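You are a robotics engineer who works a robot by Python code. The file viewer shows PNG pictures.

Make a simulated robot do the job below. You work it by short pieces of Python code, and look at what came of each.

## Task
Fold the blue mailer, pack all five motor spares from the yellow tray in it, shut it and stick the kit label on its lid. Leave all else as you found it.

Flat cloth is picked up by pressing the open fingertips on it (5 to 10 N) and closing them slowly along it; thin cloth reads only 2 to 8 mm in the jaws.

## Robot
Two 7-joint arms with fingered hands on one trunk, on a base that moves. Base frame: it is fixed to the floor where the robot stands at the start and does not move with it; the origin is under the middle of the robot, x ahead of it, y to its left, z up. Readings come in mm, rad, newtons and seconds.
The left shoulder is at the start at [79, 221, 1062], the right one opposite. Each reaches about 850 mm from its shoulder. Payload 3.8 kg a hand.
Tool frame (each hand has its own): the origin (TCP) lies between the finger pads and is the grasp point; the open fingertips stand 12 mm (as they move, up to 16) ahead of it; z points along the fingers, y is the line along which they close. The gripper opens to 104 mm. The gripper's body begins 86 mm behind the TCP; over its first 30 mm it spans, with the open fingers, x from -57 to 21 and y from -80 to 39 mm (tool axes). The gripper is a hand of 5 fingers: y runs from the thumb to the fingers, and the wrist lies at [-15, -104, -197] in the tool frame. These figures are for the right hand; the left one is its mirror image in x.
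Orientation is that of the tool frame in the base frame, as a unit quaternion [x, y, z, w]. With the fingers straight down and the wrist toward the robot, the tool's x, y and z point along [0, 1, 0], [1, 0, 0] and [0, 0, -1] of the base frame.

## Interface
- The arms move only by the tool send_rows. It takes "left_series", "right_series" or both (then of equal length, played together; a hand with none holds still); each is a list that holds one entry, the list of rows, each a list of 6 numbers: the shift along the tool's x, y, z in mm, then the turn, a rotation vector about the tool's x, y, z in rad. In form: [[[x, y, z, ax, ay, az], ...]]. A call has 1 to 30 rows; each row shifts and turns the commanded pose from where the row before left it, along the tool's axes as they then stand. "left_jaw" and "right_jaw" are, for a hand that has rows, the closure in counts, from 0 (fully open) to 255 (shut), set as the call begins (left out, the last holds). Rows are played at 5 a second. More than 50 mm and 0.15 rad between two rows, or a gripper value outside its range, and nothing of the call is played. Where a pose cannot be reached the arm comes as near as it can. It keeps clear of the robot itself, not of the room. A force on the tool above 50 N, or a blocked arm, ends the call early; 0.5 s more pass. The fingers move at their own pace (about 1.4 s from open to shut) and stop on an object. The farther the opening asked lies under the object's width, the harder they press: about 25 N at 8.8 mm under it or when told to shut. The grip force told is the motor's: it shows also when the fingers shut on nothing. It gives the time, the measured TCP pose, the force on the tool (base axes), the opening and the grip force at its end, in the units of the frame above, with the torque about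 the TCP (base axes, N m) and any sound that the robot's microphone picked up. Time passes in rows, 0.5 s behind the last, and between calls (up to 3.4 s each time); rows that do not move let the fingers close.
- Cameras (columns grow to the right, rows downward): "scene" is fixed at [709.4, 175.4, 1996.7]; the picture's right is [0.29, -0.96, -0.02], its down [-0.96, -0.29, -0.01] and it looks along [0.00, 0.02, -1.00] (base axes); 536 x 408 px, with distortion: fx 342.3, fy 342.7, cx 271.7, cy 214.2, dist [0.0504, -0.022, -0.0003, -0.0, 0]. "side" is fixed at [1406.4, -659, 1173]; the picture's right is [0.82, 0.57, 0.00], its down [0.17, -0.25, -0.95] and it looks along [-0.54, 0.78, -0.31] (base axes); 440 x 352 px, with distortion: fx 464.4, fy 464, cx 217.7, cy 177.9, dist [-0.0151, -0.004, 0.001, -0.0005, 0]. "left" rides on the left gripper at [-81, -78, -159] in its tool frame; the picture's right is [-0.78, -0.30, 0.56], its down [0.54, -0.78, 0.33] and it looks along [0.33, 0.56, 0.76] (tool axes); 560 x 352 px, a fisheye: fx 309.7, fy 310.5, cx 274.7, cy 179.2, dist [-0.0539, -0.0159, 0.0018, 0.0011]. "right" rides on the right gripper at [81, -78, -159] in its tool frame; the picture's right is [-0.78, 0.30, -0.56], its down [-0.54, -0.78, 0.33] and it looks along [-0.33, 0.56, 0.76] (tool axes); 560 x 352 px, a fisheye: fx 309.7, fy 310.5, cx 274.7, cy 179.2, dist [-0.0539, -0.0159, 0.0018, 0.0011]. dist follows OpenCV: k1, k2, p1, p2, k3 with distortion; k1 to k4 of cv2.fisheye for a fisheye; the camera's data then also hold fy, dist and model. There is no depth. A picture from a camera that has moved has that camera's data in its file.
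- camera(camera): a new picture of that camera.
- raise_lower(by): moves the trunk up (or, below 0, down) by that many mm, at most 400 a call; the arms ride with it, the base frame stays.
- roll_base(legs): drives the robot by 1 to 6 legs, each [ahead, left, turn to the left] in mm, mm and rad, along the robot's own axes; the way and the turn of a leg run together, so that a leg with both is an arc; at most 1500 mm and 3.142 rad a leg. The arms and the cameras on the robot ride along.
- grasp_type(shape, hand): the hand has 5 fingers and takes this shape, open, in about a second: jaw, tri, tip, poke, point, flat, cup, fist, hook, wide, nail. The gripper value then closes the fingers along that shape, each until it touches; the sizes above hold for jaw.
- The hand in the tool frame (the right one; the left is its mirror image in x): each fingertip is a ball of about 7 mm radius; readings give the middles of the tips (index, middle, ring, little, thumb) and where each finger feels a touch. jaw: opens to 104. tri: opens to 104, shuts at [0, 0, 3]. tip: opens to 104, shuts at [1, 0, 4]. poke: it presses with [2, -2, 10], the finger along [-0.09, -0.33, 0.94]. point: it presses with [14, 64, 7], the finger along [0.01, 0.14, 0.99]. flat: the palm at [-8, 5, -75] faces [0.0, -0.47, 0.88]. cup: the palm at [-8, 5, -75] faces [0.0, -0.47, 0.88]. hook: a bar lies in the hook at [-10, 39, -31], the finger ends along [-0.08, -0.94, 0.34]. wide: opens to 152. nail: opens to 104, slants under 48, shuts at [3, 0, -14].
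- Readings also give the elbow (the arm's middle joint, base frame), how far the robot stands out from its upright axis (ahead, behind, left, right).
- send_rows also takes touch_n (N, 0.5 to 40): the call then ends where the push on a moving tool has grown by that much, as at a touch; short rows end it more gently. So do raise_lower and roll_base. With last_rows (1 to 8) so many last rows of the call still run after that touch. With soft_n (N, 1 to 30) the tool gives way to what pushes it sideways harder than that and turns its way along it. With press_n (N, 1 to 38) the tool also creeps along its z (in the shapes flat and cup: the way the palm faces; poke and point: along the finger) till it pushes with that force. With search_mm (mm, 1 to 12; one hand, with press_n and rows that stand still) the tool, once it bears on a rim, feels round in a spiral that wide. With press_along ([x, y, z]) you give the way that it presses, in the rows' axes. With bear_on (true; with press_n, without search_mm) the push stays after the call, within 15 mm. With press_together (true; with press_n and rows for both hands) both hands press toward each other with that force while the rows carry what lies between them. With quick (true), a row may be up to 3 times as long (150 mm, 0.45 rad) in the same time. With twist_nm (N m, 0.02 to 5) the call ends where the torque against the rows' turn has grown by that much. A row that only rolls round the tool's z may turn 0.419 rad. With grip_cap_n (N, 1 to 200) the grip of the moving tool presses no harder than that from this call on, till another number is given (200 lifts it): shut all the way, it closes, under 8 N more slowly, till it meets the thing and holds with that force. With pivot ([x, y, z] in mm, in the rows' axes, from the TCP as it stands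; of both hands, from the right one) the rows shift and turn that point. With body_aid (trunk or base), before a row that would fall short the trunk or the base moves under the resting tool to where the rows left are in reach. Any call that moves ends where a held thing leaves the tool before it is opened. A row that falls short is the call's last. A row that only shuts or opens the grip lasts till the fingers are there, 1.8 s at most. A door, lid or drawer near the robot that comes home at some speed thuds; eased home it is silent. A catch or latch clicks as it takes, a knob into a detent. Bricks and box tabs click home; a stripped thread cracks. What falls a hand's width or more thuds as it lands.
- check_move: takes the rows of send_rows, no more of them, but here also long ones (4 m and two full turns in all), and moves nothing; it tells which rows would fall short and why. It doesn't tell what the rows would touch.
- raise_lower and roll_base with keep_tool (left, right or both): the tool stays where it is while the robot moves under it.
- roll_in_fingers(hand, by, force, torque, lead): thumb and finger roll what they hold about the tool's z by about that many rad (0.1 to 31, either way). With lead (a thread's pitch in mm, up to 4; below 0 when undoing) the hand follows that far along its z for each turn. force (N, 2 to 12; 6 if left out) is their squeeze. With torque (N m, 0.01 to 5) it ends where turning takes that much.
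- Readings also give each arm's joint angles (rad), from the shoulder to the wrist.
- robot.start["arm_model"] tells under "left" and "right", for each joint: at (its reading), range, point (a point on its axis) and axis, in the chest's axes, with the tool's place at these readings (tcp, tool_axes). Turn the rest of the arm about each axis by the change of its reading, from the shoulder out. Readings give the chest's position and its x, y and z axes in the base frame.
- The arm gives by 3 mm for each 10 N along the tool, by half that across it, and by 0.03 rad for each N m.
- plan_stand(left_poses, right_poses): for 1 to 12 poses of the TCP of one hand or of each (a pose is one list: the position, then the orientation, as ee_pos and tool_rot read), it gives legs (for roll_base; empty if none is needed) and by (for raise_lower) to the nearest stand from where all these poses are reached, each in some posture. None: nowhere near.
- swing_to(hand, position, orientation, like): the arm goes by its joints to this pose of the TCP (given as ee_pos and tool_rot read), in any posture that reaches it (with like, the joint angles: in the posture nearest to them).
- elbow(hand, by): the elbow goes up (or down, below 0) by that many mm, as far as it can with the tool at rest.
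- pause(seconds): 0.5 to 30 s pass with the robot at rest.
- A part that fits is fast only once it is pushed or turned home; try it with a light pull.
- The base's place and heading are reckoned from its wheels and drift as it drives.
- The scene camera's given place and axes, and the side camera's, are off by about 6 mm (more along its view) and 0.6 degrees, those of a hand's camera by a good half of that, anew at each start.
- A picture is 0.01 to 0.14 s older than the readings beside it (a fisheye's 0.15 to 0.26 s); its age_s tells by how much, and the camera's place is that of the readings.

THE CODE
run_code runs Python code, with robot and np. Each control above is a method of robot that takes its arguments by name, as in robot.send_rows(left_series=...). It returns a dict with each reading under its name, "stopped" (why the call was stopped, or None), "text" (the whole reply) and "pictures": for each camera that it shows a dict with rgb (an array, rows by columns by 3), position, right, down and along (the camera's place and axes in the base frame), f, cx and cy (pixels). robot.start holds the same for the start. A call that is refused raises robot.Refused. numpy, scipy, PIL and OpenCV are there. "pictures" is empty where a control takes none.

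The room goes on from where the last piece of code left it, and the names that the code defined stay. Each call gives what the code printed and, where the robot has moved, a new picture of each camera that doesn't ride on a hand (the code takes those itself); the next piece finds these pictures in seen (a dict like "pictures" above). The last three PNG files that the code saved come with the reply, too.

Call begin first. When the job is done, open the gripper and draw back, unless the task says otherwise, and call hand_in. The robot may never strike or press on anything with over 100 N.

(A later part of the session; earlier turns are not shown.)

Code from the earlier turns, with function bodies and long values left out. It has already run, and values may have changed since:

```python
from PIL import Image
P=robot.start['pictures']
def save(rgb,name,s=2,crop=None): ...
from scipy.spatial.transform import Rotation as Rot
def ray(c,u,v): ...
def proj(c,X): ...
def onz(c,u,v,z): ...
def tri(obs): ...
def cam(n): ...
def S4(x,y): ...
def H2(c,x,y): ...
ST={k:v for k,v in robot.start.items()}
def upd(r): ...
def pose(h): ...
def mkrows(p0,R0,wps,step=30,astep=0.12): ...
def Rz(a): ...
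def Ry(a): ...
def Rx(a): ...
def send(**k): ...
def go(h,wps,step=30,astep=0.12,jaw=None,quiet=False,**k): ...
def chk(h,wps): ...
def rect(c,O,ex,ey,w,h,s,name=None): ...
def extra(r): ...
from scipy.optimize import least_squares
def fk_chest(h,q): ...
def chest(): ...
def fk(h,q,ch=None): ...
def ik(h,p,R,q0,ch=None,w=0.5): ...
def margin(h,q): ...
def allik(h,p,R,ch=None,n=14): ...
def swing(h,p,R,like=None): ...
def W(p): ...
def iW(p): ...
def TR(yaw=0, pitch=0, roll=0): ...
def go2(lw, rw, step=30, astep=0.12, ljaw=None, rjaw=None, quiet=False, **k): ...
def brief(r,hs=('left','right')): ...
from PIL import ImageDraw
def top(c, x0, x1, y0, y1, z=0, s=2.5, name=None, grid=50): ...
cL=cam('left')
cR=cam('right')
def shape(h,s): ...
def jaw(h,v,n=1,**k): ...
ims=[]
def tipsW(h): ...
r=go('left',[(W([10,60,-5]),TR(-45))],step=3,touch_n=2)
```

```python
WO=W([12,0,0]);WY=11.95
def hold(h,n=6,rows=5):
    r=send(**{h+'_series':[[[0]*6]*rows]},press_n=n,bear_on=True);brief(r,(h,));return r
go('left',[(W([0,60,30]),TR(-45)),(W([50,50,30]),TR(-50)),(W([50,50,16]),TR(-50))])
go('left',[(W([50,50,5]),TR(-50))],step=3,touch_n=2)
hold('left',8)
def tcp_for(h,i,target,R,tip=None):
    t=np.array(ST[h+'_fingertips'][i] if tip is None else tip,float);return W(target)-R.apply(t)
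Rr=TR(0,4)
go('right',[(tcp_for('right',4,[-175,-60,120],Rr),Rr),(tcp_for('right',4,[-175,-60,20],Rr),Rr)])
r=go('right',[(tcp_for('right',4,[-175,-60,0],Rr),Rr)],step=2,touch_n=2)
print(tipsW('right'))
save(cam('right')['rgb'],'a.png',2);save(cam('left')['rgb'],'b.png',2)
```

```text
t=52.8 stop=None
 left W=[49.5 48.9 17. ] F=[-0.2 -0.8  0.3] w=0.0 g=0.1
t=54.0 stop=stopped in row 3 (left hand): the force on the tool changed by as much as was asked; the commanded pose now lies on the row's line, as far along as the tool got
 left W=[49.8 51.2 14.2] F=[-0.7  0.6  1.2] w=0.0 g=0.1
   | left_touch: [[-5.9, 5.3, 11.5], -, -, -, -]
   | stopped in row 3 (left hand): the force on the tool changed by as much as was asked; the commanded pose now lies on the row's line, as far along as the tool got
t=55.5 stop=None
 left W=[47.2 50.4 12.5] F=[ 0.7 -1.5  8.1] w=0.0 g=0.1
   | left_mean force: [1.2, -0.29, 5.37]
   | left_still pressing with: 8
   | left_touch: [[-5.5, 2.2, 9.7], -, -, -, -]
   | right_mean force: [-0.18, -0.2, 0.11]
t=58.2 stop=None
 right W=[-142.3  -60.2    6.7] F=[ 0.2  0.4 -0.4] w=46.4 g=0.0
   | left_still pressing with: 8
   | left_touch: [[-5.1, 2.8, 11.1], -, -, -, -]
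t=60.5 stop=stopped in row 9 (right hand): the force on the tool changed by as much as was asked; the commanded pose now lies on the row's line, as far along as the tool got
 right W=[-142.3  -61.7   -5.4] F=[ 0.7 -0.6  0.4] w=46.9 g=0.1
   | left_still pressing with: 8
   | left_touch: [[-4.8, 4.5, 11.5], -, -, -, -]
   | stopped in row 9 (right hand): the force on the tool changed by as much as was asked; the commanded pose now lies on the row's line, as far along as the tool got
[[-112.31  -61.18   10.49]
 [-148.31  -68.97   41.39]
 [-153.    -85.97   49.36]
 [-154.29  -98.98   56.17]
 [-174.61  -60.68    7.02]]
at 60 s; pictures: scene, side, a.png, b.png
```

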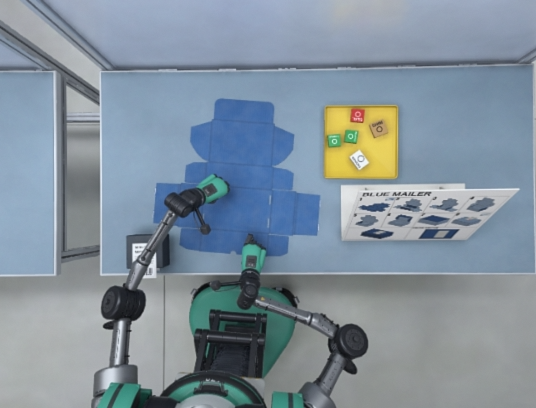

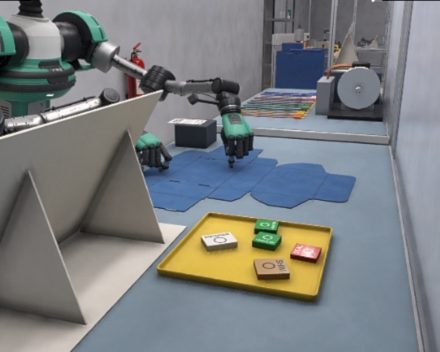

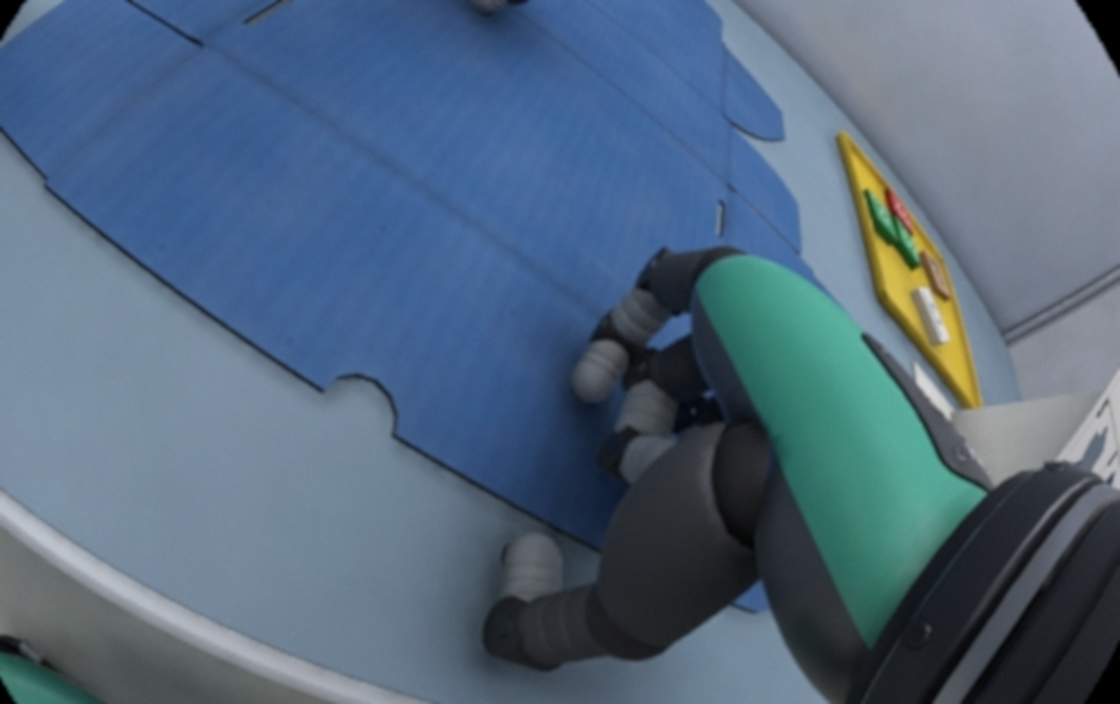

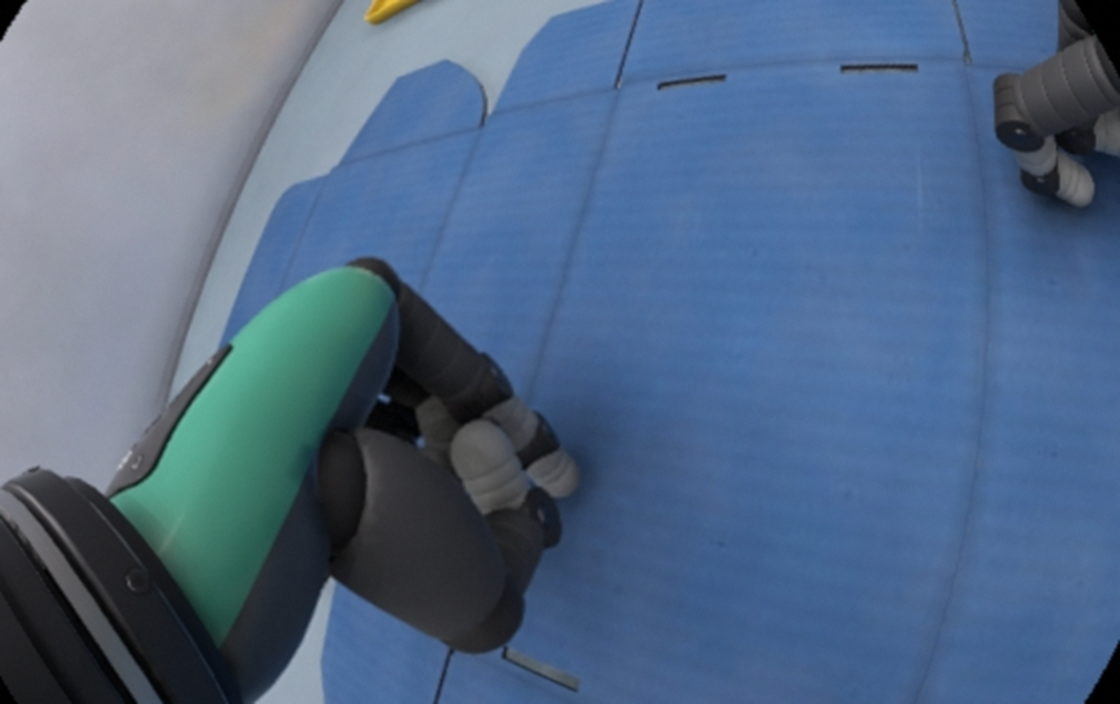

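```python
def rel(h,d,R=None):
    p,R_=pose(h);return (p+Rz(WY).apply(np.array(d,float)),R)
r=send(right_series=[[[0]*6]*4],press_n=2.5);brief(r,('right',));print(tipsW('right')[[0,4]])
r=go('right',[rel('right',[22,0,0])],step=2,press_n=2.5);print(tipsW('right')[[0,4]])
save(cam('right')['rgb'],'a.png',2);save(cam('left')['rgb'],'b.png',2)
```

```text
t=61.8 stop=None
 right W=[-142.1  -61.4   -5.6] F=[-1.2  0.3  2.8] w=46.9 g=0.0
   | left_mean force: [-1.04, 0.18, 8.48]
   | left_still pressing with: 8
   | left_touch: [[-5.0, 2.2, 10.1], -, -, -, -]
   | right_mean force: [-0.46, -0.34, 2.2]
   | right_touch: [-, -, -, -, [-1.3, -26.0, -5.4]]
[[-112.17  -60.88   10.34]
 [-174.47  -60.47    6.77]]
t=64.5 stop=None
 right W=[-122.   -60.8   -4.2] F=[-4.2 -1.3  0.6] w=47.4 g=0.0
   | left_still pressing with: 8
   | left_touch: [[-6.2, -3.7, 7.6], -, -, -, -]
   | right_touch: [-, -, -, -, [-2.2, -25.5, -6.9]]
[[ -91.98  -60.18   11.69]
 [-153.85  -59.66    7.75]]
at 64 s; pictures: scene, side, a.png, b.png
```

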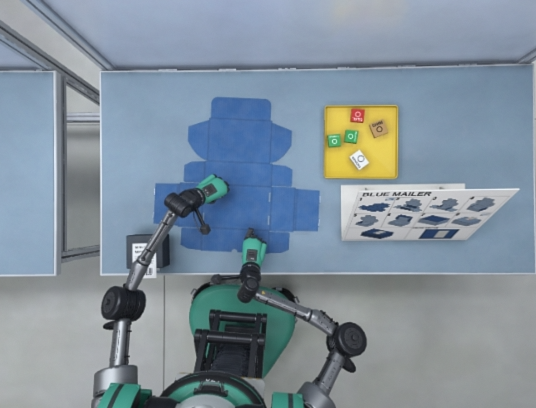

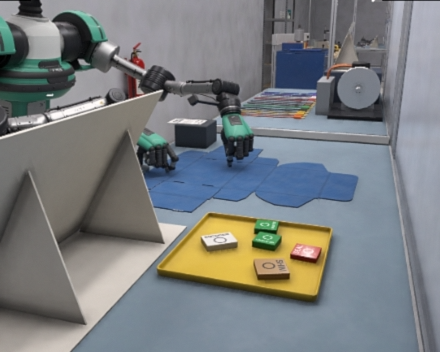

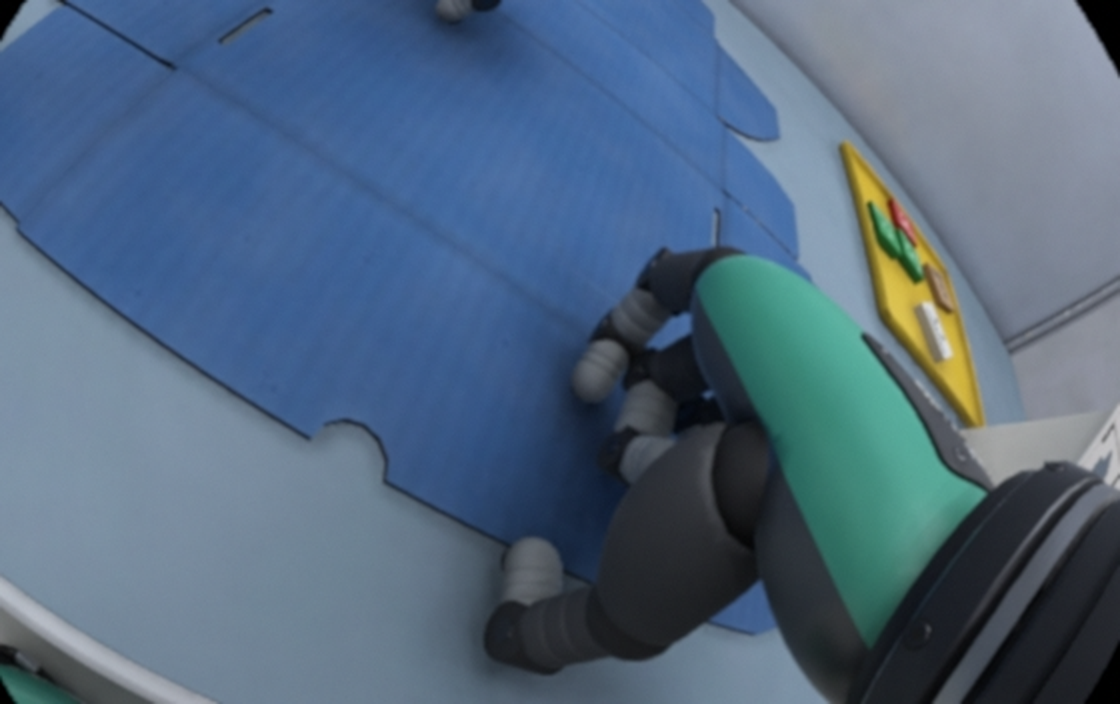

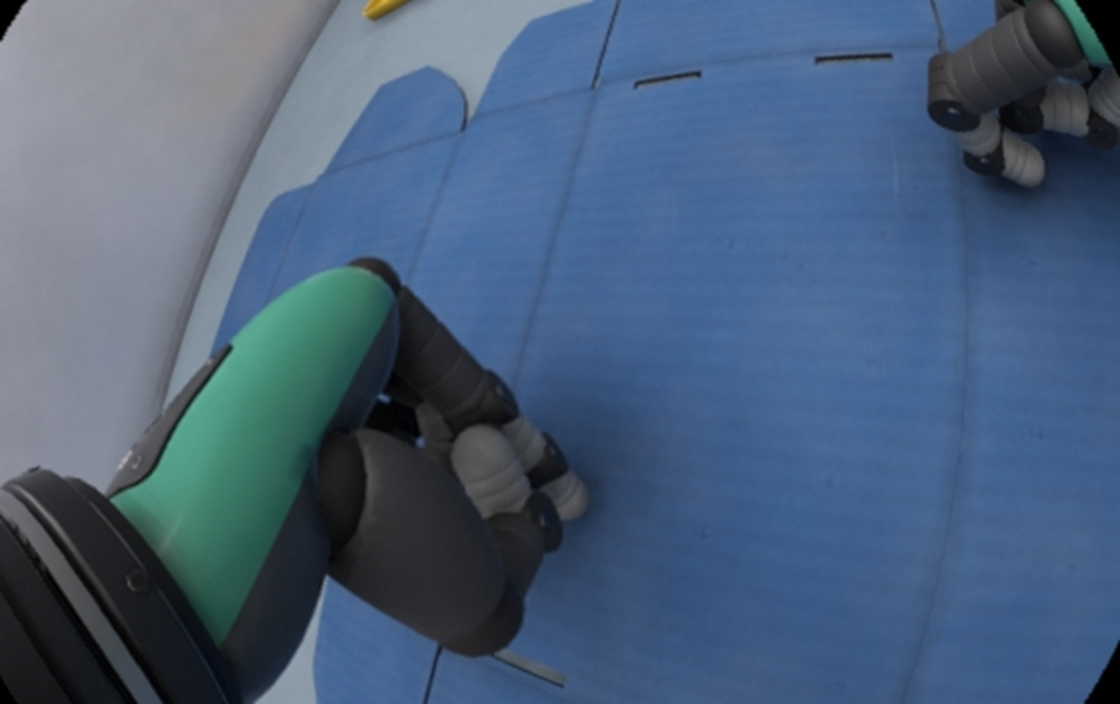

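```python
r=go('right',[rel('right',[2,0,6]),rel('right',[5,0,15])],step=2);print(tipsW('right')[[0,4]])
save(cam('right')['rgb'],'a.png',2)
```

```text
t=67.5 stop=None
 right W=[-115.1  -62.    10. ] F=[-0.7  0.2  0.8] w=47.0 g=0.1
   | left_still pressing with: 8
   | left_touch: [[-5.5, 4.1, 11.7], -, -, -, -]
[[ -85.11  -61.37   25.97]
 [-146.53  -60.77   22.59]]
at 68 s; pictures: scene, side, a.png
```

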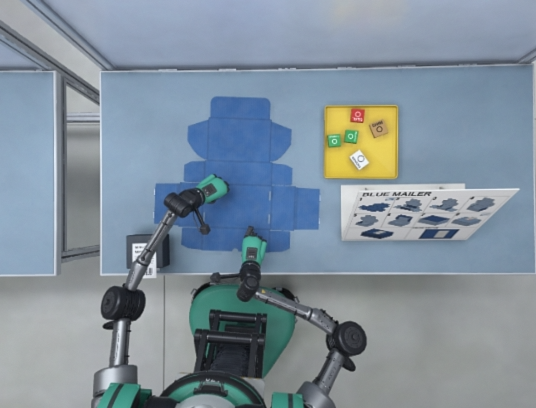

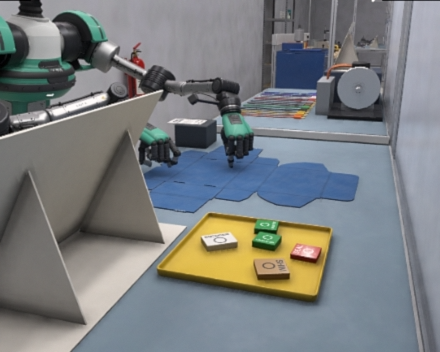

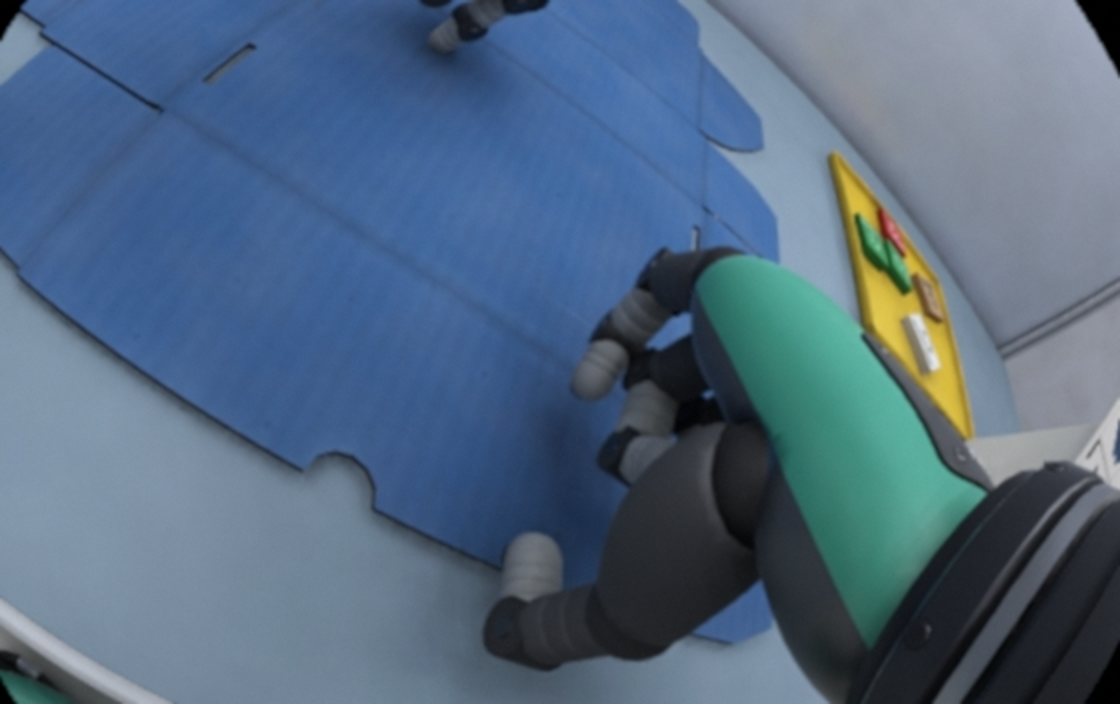

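```python
go('right',[rel('right',[-30,0,60])])
go('left',[rel('left',[0,0,50])])
shape('left','jaw');jaw('left',0)
go('left',[(W([35,40,40]),TR(-80)),(W([35,40,18]),TR(-80))])
go('left',[(W([35,40,5]),TR(-80))],step=3,touch_n=2)
hold('left',18)
print(tipsW('left'))
cL=cam('left');cR=cam('right')
a=top(cL,-180,170,-210,210,2.5,3,'a.png');b=top(cR,-180,170,-210,210,2.5,3,'b.png')
```

```text
t=68.6 stop=None
 right W=[-146.7  -62.9   71.5] F=[-0.6  0.1 -0.2] w=47.0 g=0.0
   | left_still pressing with: 8
   | left_touch: [[-5.7, 4.8, 11.3], -, -, -, -]
t=69.5 stop=None
 left W=[48.5 51.6 57.8] F=[-0.2  0.2 -0.6] w=0.0 g=0.1
t=72.7 stop=None
 left W=[35.1 42.  17.8] F=[-0.2 -0.1 -0.1] w=101.5 g=0.1
t=73.9 stop=stopped in row 4 (left hand): the force on the tool changed by as much as was asked; the commanded pose now lies on the row's line, as far along as the tool got
 left W=[34.2 40.4 12. ] F=[0.1 0.4 0.9] w=102.1 g=0.1
   | left_touch: [-, [8.9, 62.6, 12.2], -, -, -]
   | stopped in row 4 (left hand): the force on the tool changed by as much as was asked; the commanded pose now lies on the row's line, as far along as the tool got
t=75.4 stop=None
 left W=[33.6 40.1 10.9] F=[-0.3  2.5 18.6] w=101.1 g=0.1
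   | left_mean force: [-1.06, 1.68, 12.05]
   | left_still pressing with: 18
   | left_touch: [-, [8.3, 60.6, 11.3], -, -, [0.1, -60.9, 7.3]]
   | right_mean force: [-0.12, -0.03, -0.17]
[[ 38.02 -18.42   9.31]
 [ 54.42 -16.34   8.78]
 [ 71.76 -13.74  13.56]
 [ 85.41  -7.47  31.58]
 [ 23.49  99.47   8.16]]
at 75 s; pictures: scene, side, a.png, b.png
```

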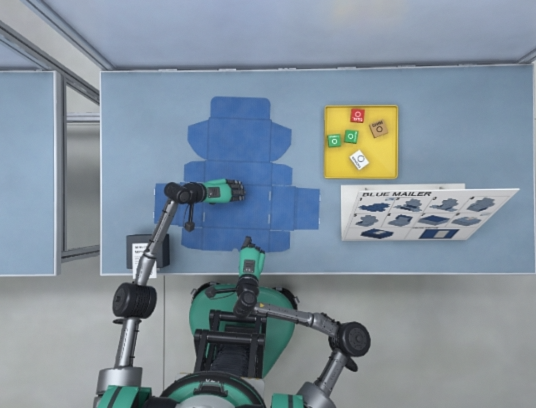

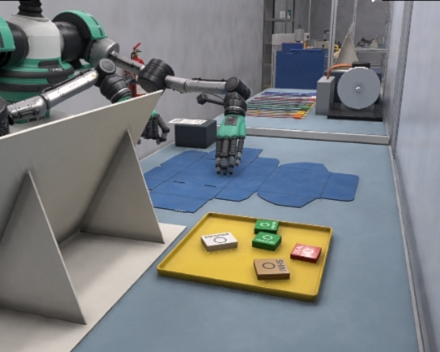

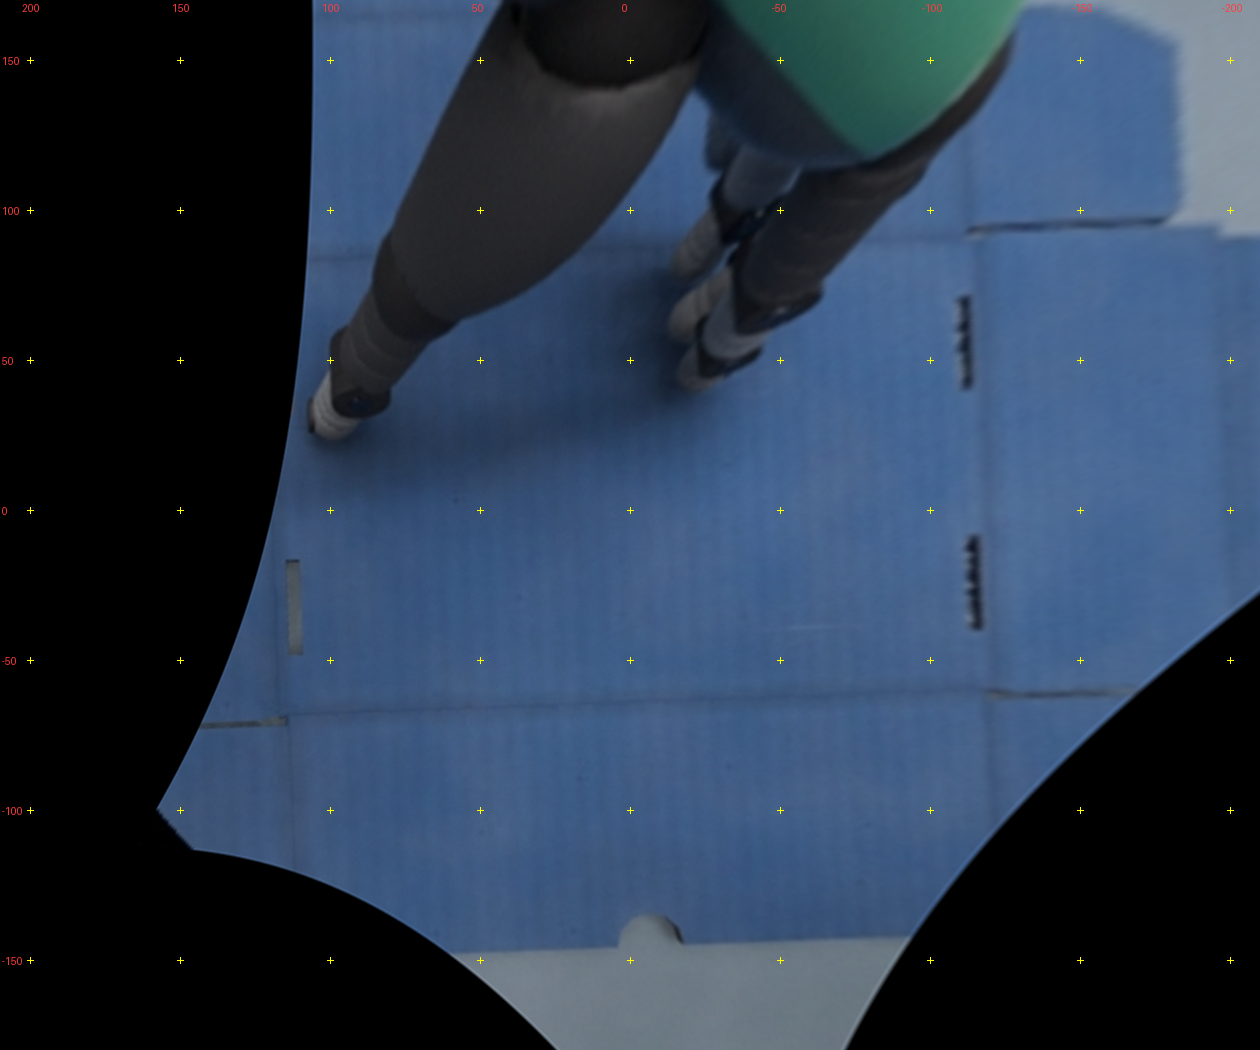

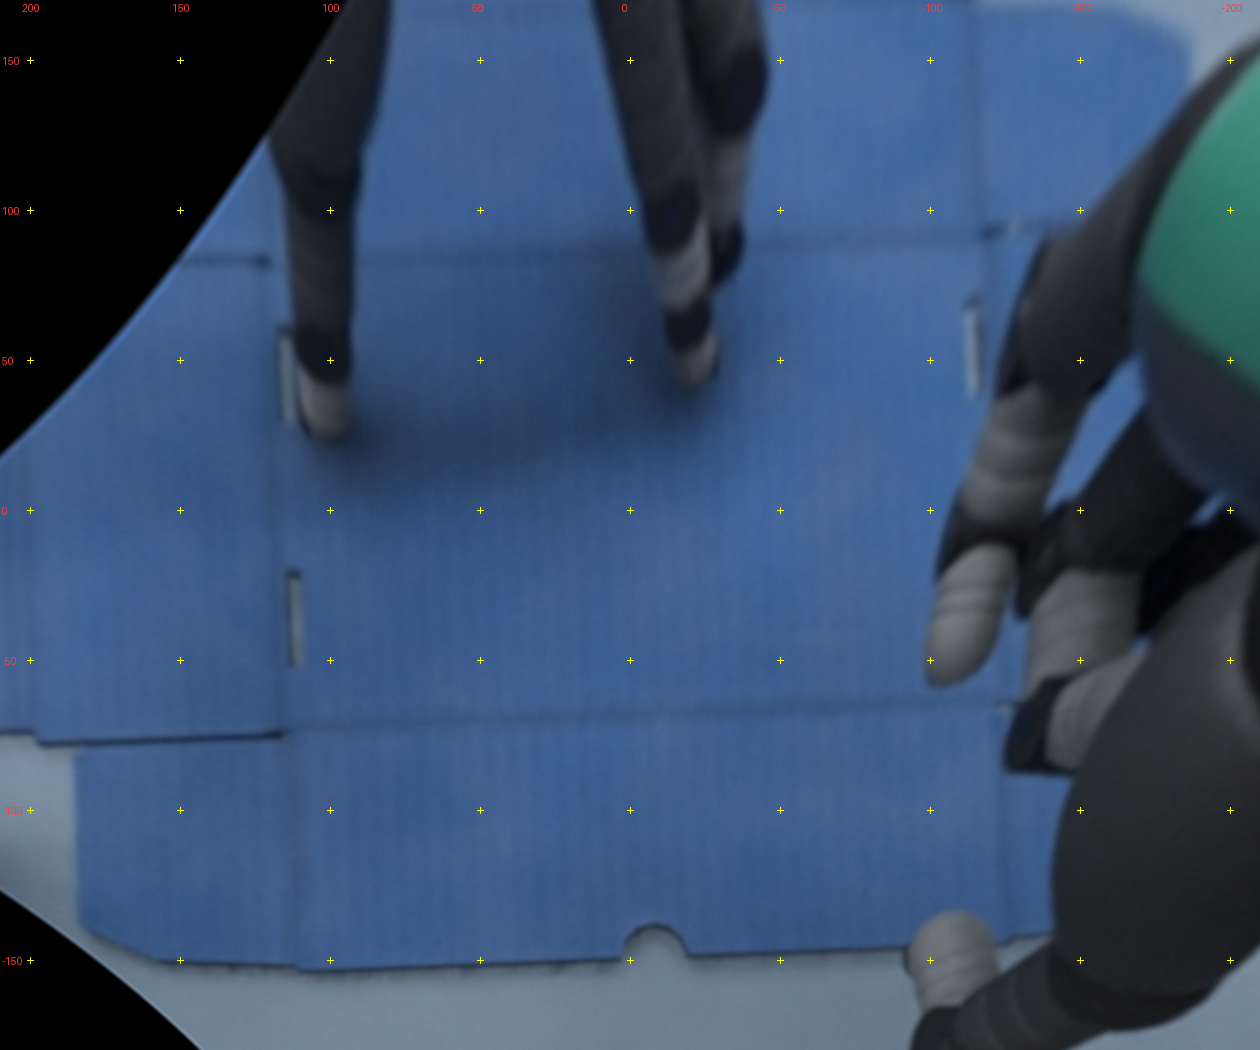

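```python
WO=W([10.5,-1.5,0]);WY+=2.2
Rr=TR(0,3)
go('right',[(tcp_for('right',4,[-172,30,50],Rr),Rr),(tcp_for('right',4,[-172,30,14],Rr),Rr)],quiet=True)
r=go('right',[(tcp_for('right',4,[-172,30,0],Rr),Rr)],step=2,touch_n=2,quiet=True)
r=send(right_series=[[[0]*6]*4],press_n=4);brief(r,('right',));print(tipsW('right')[[0,4]])
def tch(h): 
    return [l for l in ST['text'].split('\n') if l.startswith(h+'_touch') or l.startswith(h+'_mean') or 'sound' in l or 'heard' in l]
def F(h): return Rz(-WY).apply(np.array(ST[h+'_wrist_force'])).round(1)
for i in range(7):
    r=go('right',[rel('right',[2.5,0,0])],step=1.3,quiet=True)
    print(i,tipsW('right')[4].round(1),F('right'),F('left'),tch('right'))
    if F('right')[0]<-10:break
save(cam('right')['rgb'],'a.png',2)
```

```text
t=80.2 stop=None
 right W=[-141.6   30.2   -5.9] F=[ 0.6 -1.2  4.8] w=46.3 g=0.1
   | left_mean force: [-3.01, 4.24, 17.98]
   | left_still pressing with: 18
   | left_touch: [-, [8.1, 62.3, 10.7], -, -, [0.1, -60.0, 7.4]]
   | right_mean force: [0.31, -0.64, 3.54]
   | right_touch: [[5.0, 27.1, -5.8], -, -, -, [-3.2, -26.2, -5.6]]
[[-112.35   31.32   10.12]
 [-172.88   31.42    7.22]]
0 [-172.2   30.3    6.1] [-2.2 -0.9  5. ] [-0.6  4.1 16.9] ['right_touch: [[4.0, 26.6, -6.3], -, -, -, [-2.9, -25.8, -5.6]]']
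1 [-170.7   29.9    6.9] [-2.6 -0.4  6.1] [-1.   4.8 18.2] ['right_touch: [[4.2, 28.9, -6.5], -, -, -, [-2.0, -27.2, -5.4]]']
2 [-165.5   31.4    7. ] [-3.2 -0.8  5.1] [-0.4  4.5 17.5] ['right_touch: [[4.2, 26.7, -6.1], -, -, -, [-0.6, -26.8, -5.7]]']
3 [-165.6   31.5    6.3] [-3.   0.8  5.8] [-0.7  3.9 17.6] ['right_touch: [[3.4, 28.7, -6.1], -, -, -, [-2.3, -26.9, -5.8]]']
4 [-166.1   32.4    6.7] [-5.5  0.4  7.4] [ 0.5  4.8 17.3] ['right_touch: [[4.2, 27.9, -6.1], -, -, -, [-1.8, -26.6, -7.1]]']
5 [-165.5   31.     7.4] [-10.3  -0.3   7.4] [ 0.9  4.3 17. ] ['right_touch: [[4.1, 27.6, -6.2], -, -, -, [-1.5, -27.6, -7.2]]']
at 85 s; pictures: scene, side, a.png
```

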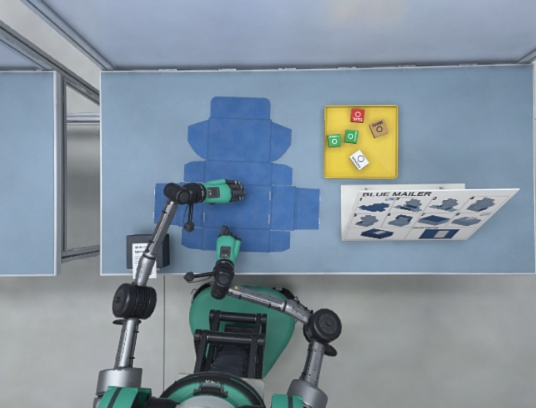

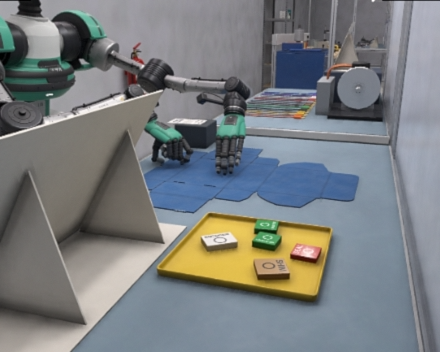

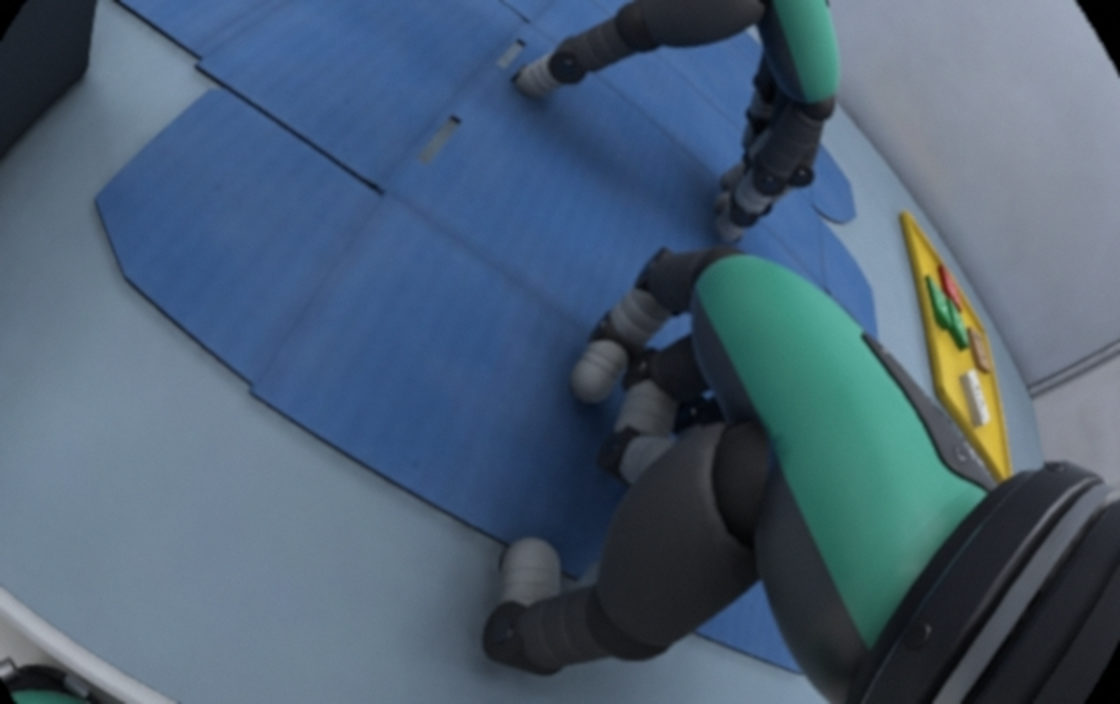

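```python
def pivot_wp(h,pt_tool,Rn,d=(0,0,0)):
    p,R=pose(h);c=p+R.apply(pt_tool)+Rz(WY).apply(np.array(d,float));return (c-Rn.apply(pt_tool),Rn)
def wrot(axis,deg): return Rot.from_rotvec(Rz(WY).apply(np.array(axis,float))*np.radians(deg))
NT=np.array([-2,-26.5,-6.3])
r=go('right',[pivot_wp('right',NT,wrot([0,1,0],-4)*pose('right')[1])],astep=0.02,quiet=True)
print(tipsW('right')[4].round(1),F('right'),F('left'),tch('right'))
for i in range(5):
    r=go('right',[rel('right',[0.3,0,2])],step=1.1,quiet=True)
    print(i,tipsW('right')[4].round(1),F('right'),F('left'),tch('right'))
save(cam('right')['rgb'],'a.png',2)
```

```text
[-163.4   30.6    7.5] [-10.8  -0.8   6.4] [ 2.1  3.1 18. ] ['right_touch: [-, -, -, -, [-2.3, -29.2, -6.8]]']
0 [-164.    31.4    7.3] [-11.1   0.1   3.2] [ 1.7  2.2 18. ] ['right_touch: [-, -, -, -, [-2.3, -27.4, -6.6]]']
1 [-165.    30.8    6. ] [-9.9  1.5 -0.3] [ 2.7  0.  18. ] ['right_touch: [-, -, -, -, [-0.9, -25.1, -5.7]]']
2 [-163.6   31.2    9.2] [-9.7  1.  -0.4] [ 2.5  0.3 19.2] ['right_touch: [-, -, -, -, [-2.3, -27.1, -6.8]]']
3 [-163.7   31.3   11.4] [-10.3   0.9  -0.6] [ 3.5  1.6 18. ] ['right_touch: [-, -, -, -, [-1.9, -25.4, -5.5]]']
4 [-162.2   31.7   13.8] [-10.2   1.2  -1.4] [ 4.1  0.7 18.3] ['right_touch: [-, -, -, -, [-3.0, -25.9, -6.3]]']
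at 91 s; pictures: scene, side, a.png
```

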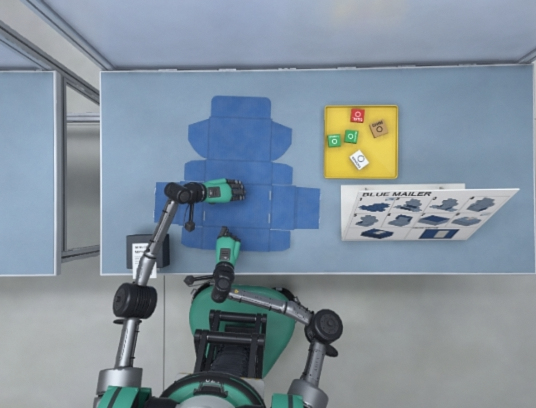

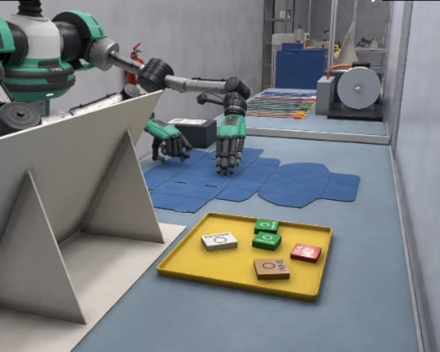

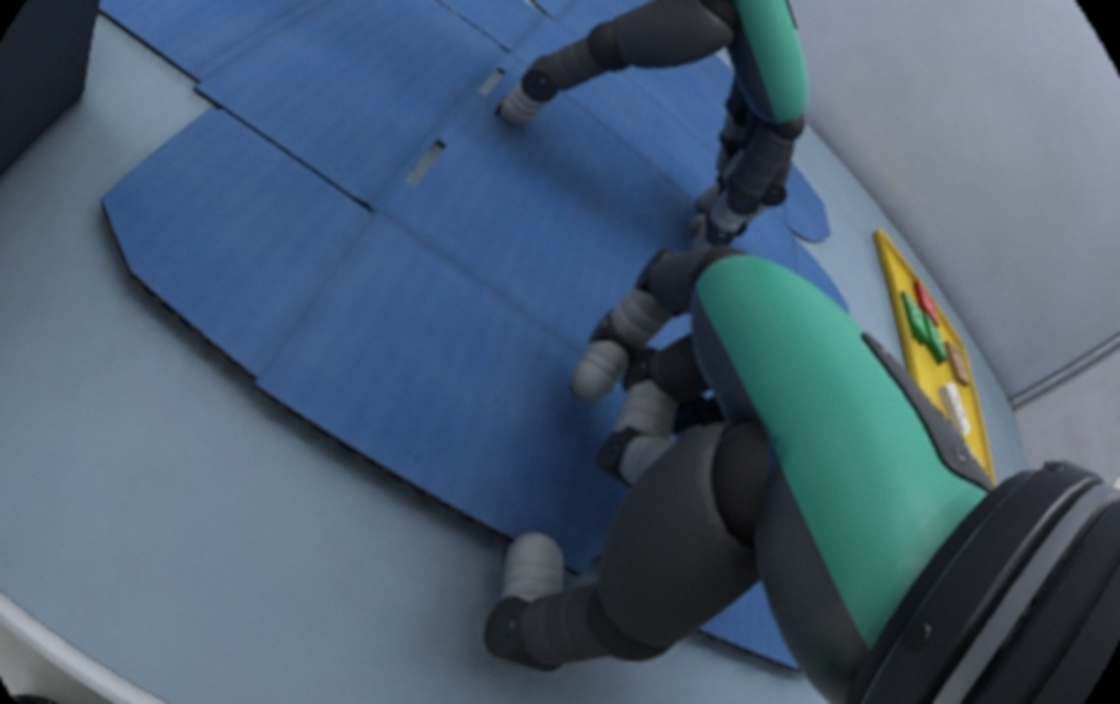

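```python
def ptW(h,t):
    p,R=pose(h);return iW(p+R.apply(t))
def relpath(h,ds,**k):
    p,R=pose(h);return go(h,[(p+Rz(WY).apply(np.array(d,float)),None) for d in ds],**k)
print(ptW('right',NT))
def arcF(t,r): return np.array([-r*np.cos(np.radians(t)),0,r*np.sin(np.radians(t))])
th=5
for t1 in (15,25,35,45):
    relpath('right',[arcF(t,79)-arcF(th,79) for t in np.linspace(th,t1,5)[1:]],quiet=True);th=t1
    q=ptW('right',NT);print(t1,q.round(1),np.hypot(q[0]+76,q[2]-1.5).round(1),F('right'),F('left'),tch('right'))
save(cam('right')['rgb'],'a.png',2);save(cam('left')['rgb'],'b.png',2)
```

```text
[-156.75   28.31    5.83]
15 [-154.3   27.    18.1] 80.0 [-10.7  -1.3  -1.1] [ 2.6 -0.2 18. ] ['right_touch: [-, -, -, -, [-2.1, -27.1, -5.9]]']
25 [-149.9   26.9   32.1] 80.0 [-11.6   0.7   1.2] [ 4.2 -0.8 17.8] ['right_touch: [-, -, -, -, [-1.8, -25.5, -6.1]]']
35 [-143.3   28.8   45.8] 80.6 [-9.4  0.8  1.6] [ 3.8 -0.4 18. ] ['right_touch: [-, -, -, -, [-3.4, -26.2, -6.4]]']
45 [-129.9   26.2   55.6] 76.3 [ 0.1 -0.1  0.2] [ 3.3  1.1 18.2] []
at 100 s; pictures: scene, side, a.png, b.png
```

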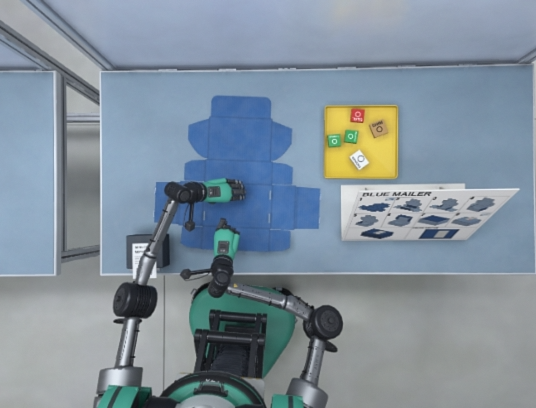

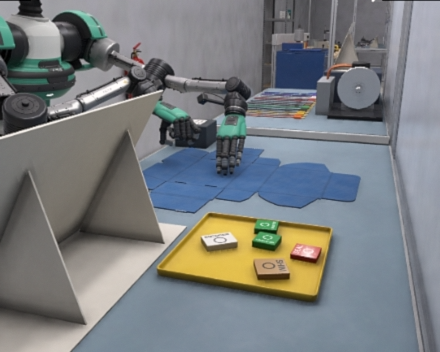

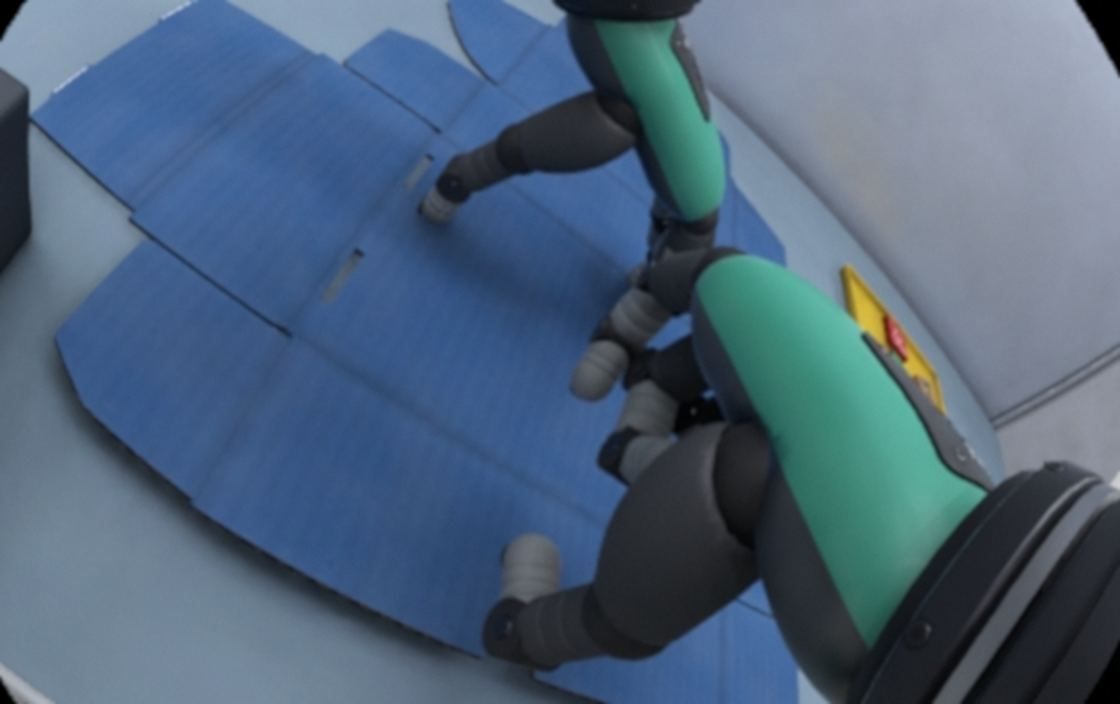

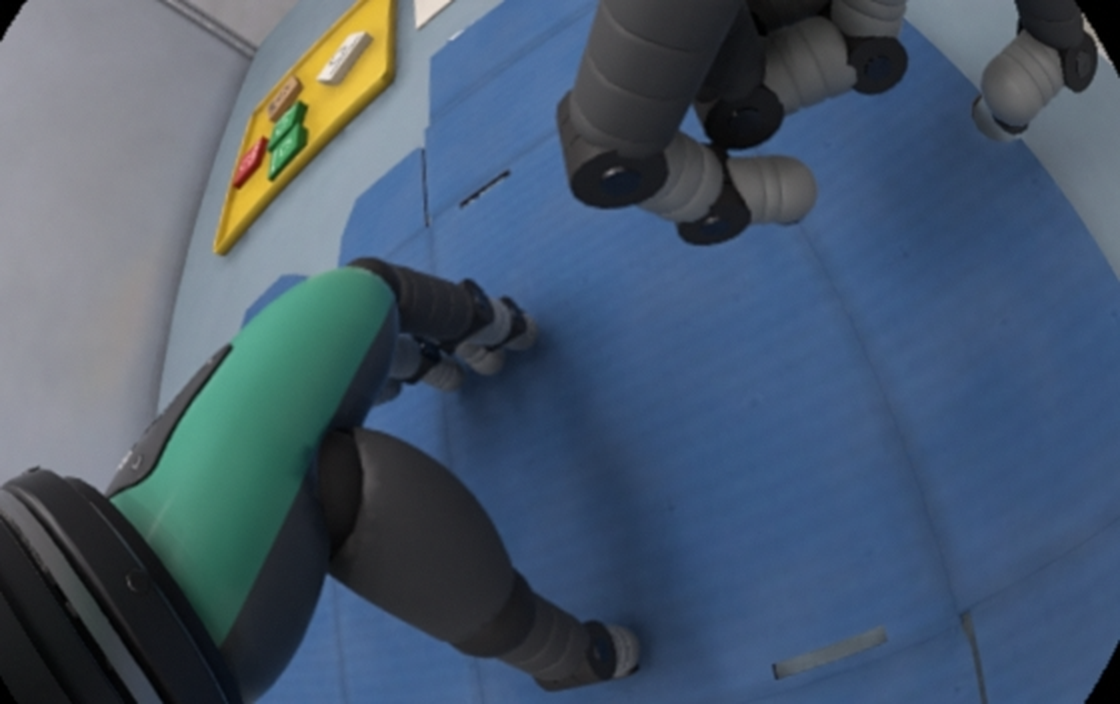

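```python
BX,BY,HW=76.,119.7,81.
def hinge(p,ax,deg):
    R=Rot.from_rotvec(np.array(ax,float)*np.radians(deg)).as_matrix();p=np.array(p,float)
    T=np.eye(4);T[:3,:3]=R;T[:3,3]=p-R@p;return T
A0=dict(f=0,b=0,fl=0,fr=0,bl=0,br=0,sl=0,sr=0,rl=0,rr=0,il=0,ir=0,lid=0,wl=0,wr=0,tk=0)
HZ=2.5
def frames(A):
    A={**A0,**A};T={'base':np.eye(4)}
    T['f']=hinge([-BX,0,HZ],[0,1,0],A['f']);T['b']=hinge([BX,0,HZ],[0,-1,0],A['b'])
    T['lid']=T['b']@hinge([157,0,HZ],[0,-1,0],A['lid']);T['tk']=T['lid']@hinge([307,0,HZ],[0,-1,0],A['tk'])
    for s,n in((1,'l'),(-1,'r')):
        T['f'+n]=T['f']@hinge([0,s*117.5,HZ],[s,0,0],A['f'+n]);T['b'+n]=T['b']@hinge([0,s*117.5,HZ],[s,0,0],A['b'+n])
        T['s'+n]=hinge([0,s*BY,HZ],[s,0,0],A['s'+n]);T['r'+n]=T['s'+n]@hinge([0,s*202,HZ],[s,0,0],A['r'+n]);T['i'+n]=T['r'+n]@hinge([0,s*210.5,HZ],[s,0,0],A['i'+n])
        T['w'+n]=T['lid']@hinge([0,s*109.5,HZ],[s,0,0],A['w'+n])
    return T
POLY={'base':[(-BX,-BY),(BX,-BY),(BX,BY),(-BX,BY)],
 'f':[(-BX,-117.5),(-157,-117.5),(-157,-11),(-149,-7),(-146,0),(-149,7),(-157,11),(-157,117.5),(-BX,117.5)],
 'b':[(BX,-117.5),(157,-117.5),(157,117.5),(BX,117.5)],
 'lid':[(157,-109.5),(307,-109.5),(307,109.5),(157,109.5)],
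 'tk':[(307,-104),(362,-104),(375,-98),(381,-85),(381,85),(375,98),(362,104),(307,104)]}
for s,n in((1,'l'),(-1,'r')):
    for t,m in((-1,'f'),(1,'b')): POLY[m+n]=[(t*80,s*117.5),(t*80,s*184),(t*85,s*189.5),(t*140,s*189.5),(t*152,s*165),(t*155,s*117.5)]
    POLY['s'+n]=[(-77,s*BY),(77,s*BY),(77,s*202),(-77,s*202)]
    POLY['r'+n]=[(-73,s*202),(73,s*202),(73,s*210.5),(-73,s*210.5)]
    POLY['i'+n]=[(-73,s*210.5),(73,s*210.5),(70,s*288),(-70,s*288)]
    POLY['w'+n]=[(300,s*109.5),(274,s*181),(223,s*181),(195,s*163),(175,s*143),(163,s*122),(160,s*109.5)]
def mpt(A,name,xy,z=HZ):
    return (frames(A)[name]@np.array([xy[0],xy[1],z,1]))[:3]
def overlay(c,A,name=None,s=2,crop=None,only=None,pts=None):
    im=Image.fromarray(np.asarray(c['rgb']).astype(np.uint8));im=im.resize((int(im.width*s),int(im.height*s)),Image.LANCZOS);d=ImageDraw.Draw(im)
    T=frames(A) if A is not None else {}
    for k in (POLY if A is not None else []):
        if only and k not in only: continue
        pl=POLY[k]
        for a,b in zip(pl,pl[1:]+pl[:1]):
            n=max(2,int(np.hypot(a[0]-b[0],a[1]-b[1])/6))
            X=np.array([W((T[k]@np.array([a[0]+(b[0]-a[0])*t,a[1]+(b[1]-a[1])*t,HZ,1]))[:3]) for t in np.linspace(0,1,n)])
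            ok=((X-c['position'])@c['along'])>0.3*np.linalg.norm(X-c['position'],axis=1)
            for u,v in ((proj(c,X)+.5)*s-.5)[ok]: d.ellipse([u-.8,v-.8,u+.8,v+.8],fill=(255,255,0))
    if pts is not None:
        for u,v in ((proj(c,[W(p) for p in pts])+.5)*s-.5): d.ellipse([u-3,v-3,u+3,v+3],outline=(255,0,0))
    if crop: im=im.crop([int(x*s) for x in crop])
    if name: im.save(name)
    return im
# calibrate the fixed cameras on the start pictures
WO0=np.array([695.,326.,801.])+Rz(12.2).apply([12,0,0]);W0=lambda p:WO0+Rz(11.95).apply(np.array(p,float))
def calib(c,obs):
    def mk(x):
        R=Rot.from_rotvec(x[3:]);return {**c,'position':c['position']+x[:3],'right':R.apply(c['right']),'down':R.apply(c['down']),'along':R.apply(c['along'])}
    def f(x):
        cc=mk(x);return np.r_[np.concatenate([proj(cc,X)[0]-np.array(uv) for X,uv in obs])/0.6,x[:3]/12,x[3:]/0.012]
    s=least_squares(f,np.zeros(6));print(s.x*[1,1,1,57,57,57],np.abs(s.fun[:-6]*0.6).max());return mk(s.x)
ob=[((-76,119.7),(406,672)),((-76,-119.7),(675,695)),((76,119.7),(419,498)),((76,-119.7),(688,519)),((307,109.5),(450,236)),((307,-109.5),(697,254)),((-157,117.5),(400,765)),((-157,-117.5),(668,784)),((-70,288),(213,650)),((70,288),(227,491)),((-70,-288),(868,701)),((70,-288),(880,541))]
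CS=calib(P['scene'],[(W0([a[0],a[1],2.5]),S4(*b)[1:]) for a,b in ob])
ob=[((70,-288),(552,634)),((77,-202),(614,595)),((70,288),(789,448)),((-70,288),(667,436)),((274,-181),(873,624)),((274,181),(966,493)),((307,-109.5),(936,597)),((307,109.5),(980,519)),((140,-189.5),(692,603)),((-157,117.5),(474,494))]
CD=calib(P['side'],[(W0([a[0],a[1],2.5]),((b[0]+.5)/3-.5,(b[1]+.5)/3-.5)) for a,b in ob])
def cam(n):
    c=robot.camera(camera=n)['pictures'][n]
    if n=='scene': return {**CS,'rgb':c['rgb']}
    if n=='side': return {**CD,'rgb':c['rgb']}
    return c
A=dict(f=8)
overlay(cam('right'),A,'a.png');overlay(cam('side'),A,'b.png',5,(120,100,380,230));overlay(cam('scene'),A,'c.png',5,(130,80,340,280));
```

```text
[ 6.52 -0.4   6.43  0.02 -0.18 -0.42] 0.6076726059006035
[-31.78  17.51 -34.18   0.67   1.32  -1.96] 11.936191165203896
at 103 s; pictures: a.png, b.png, c.png
```

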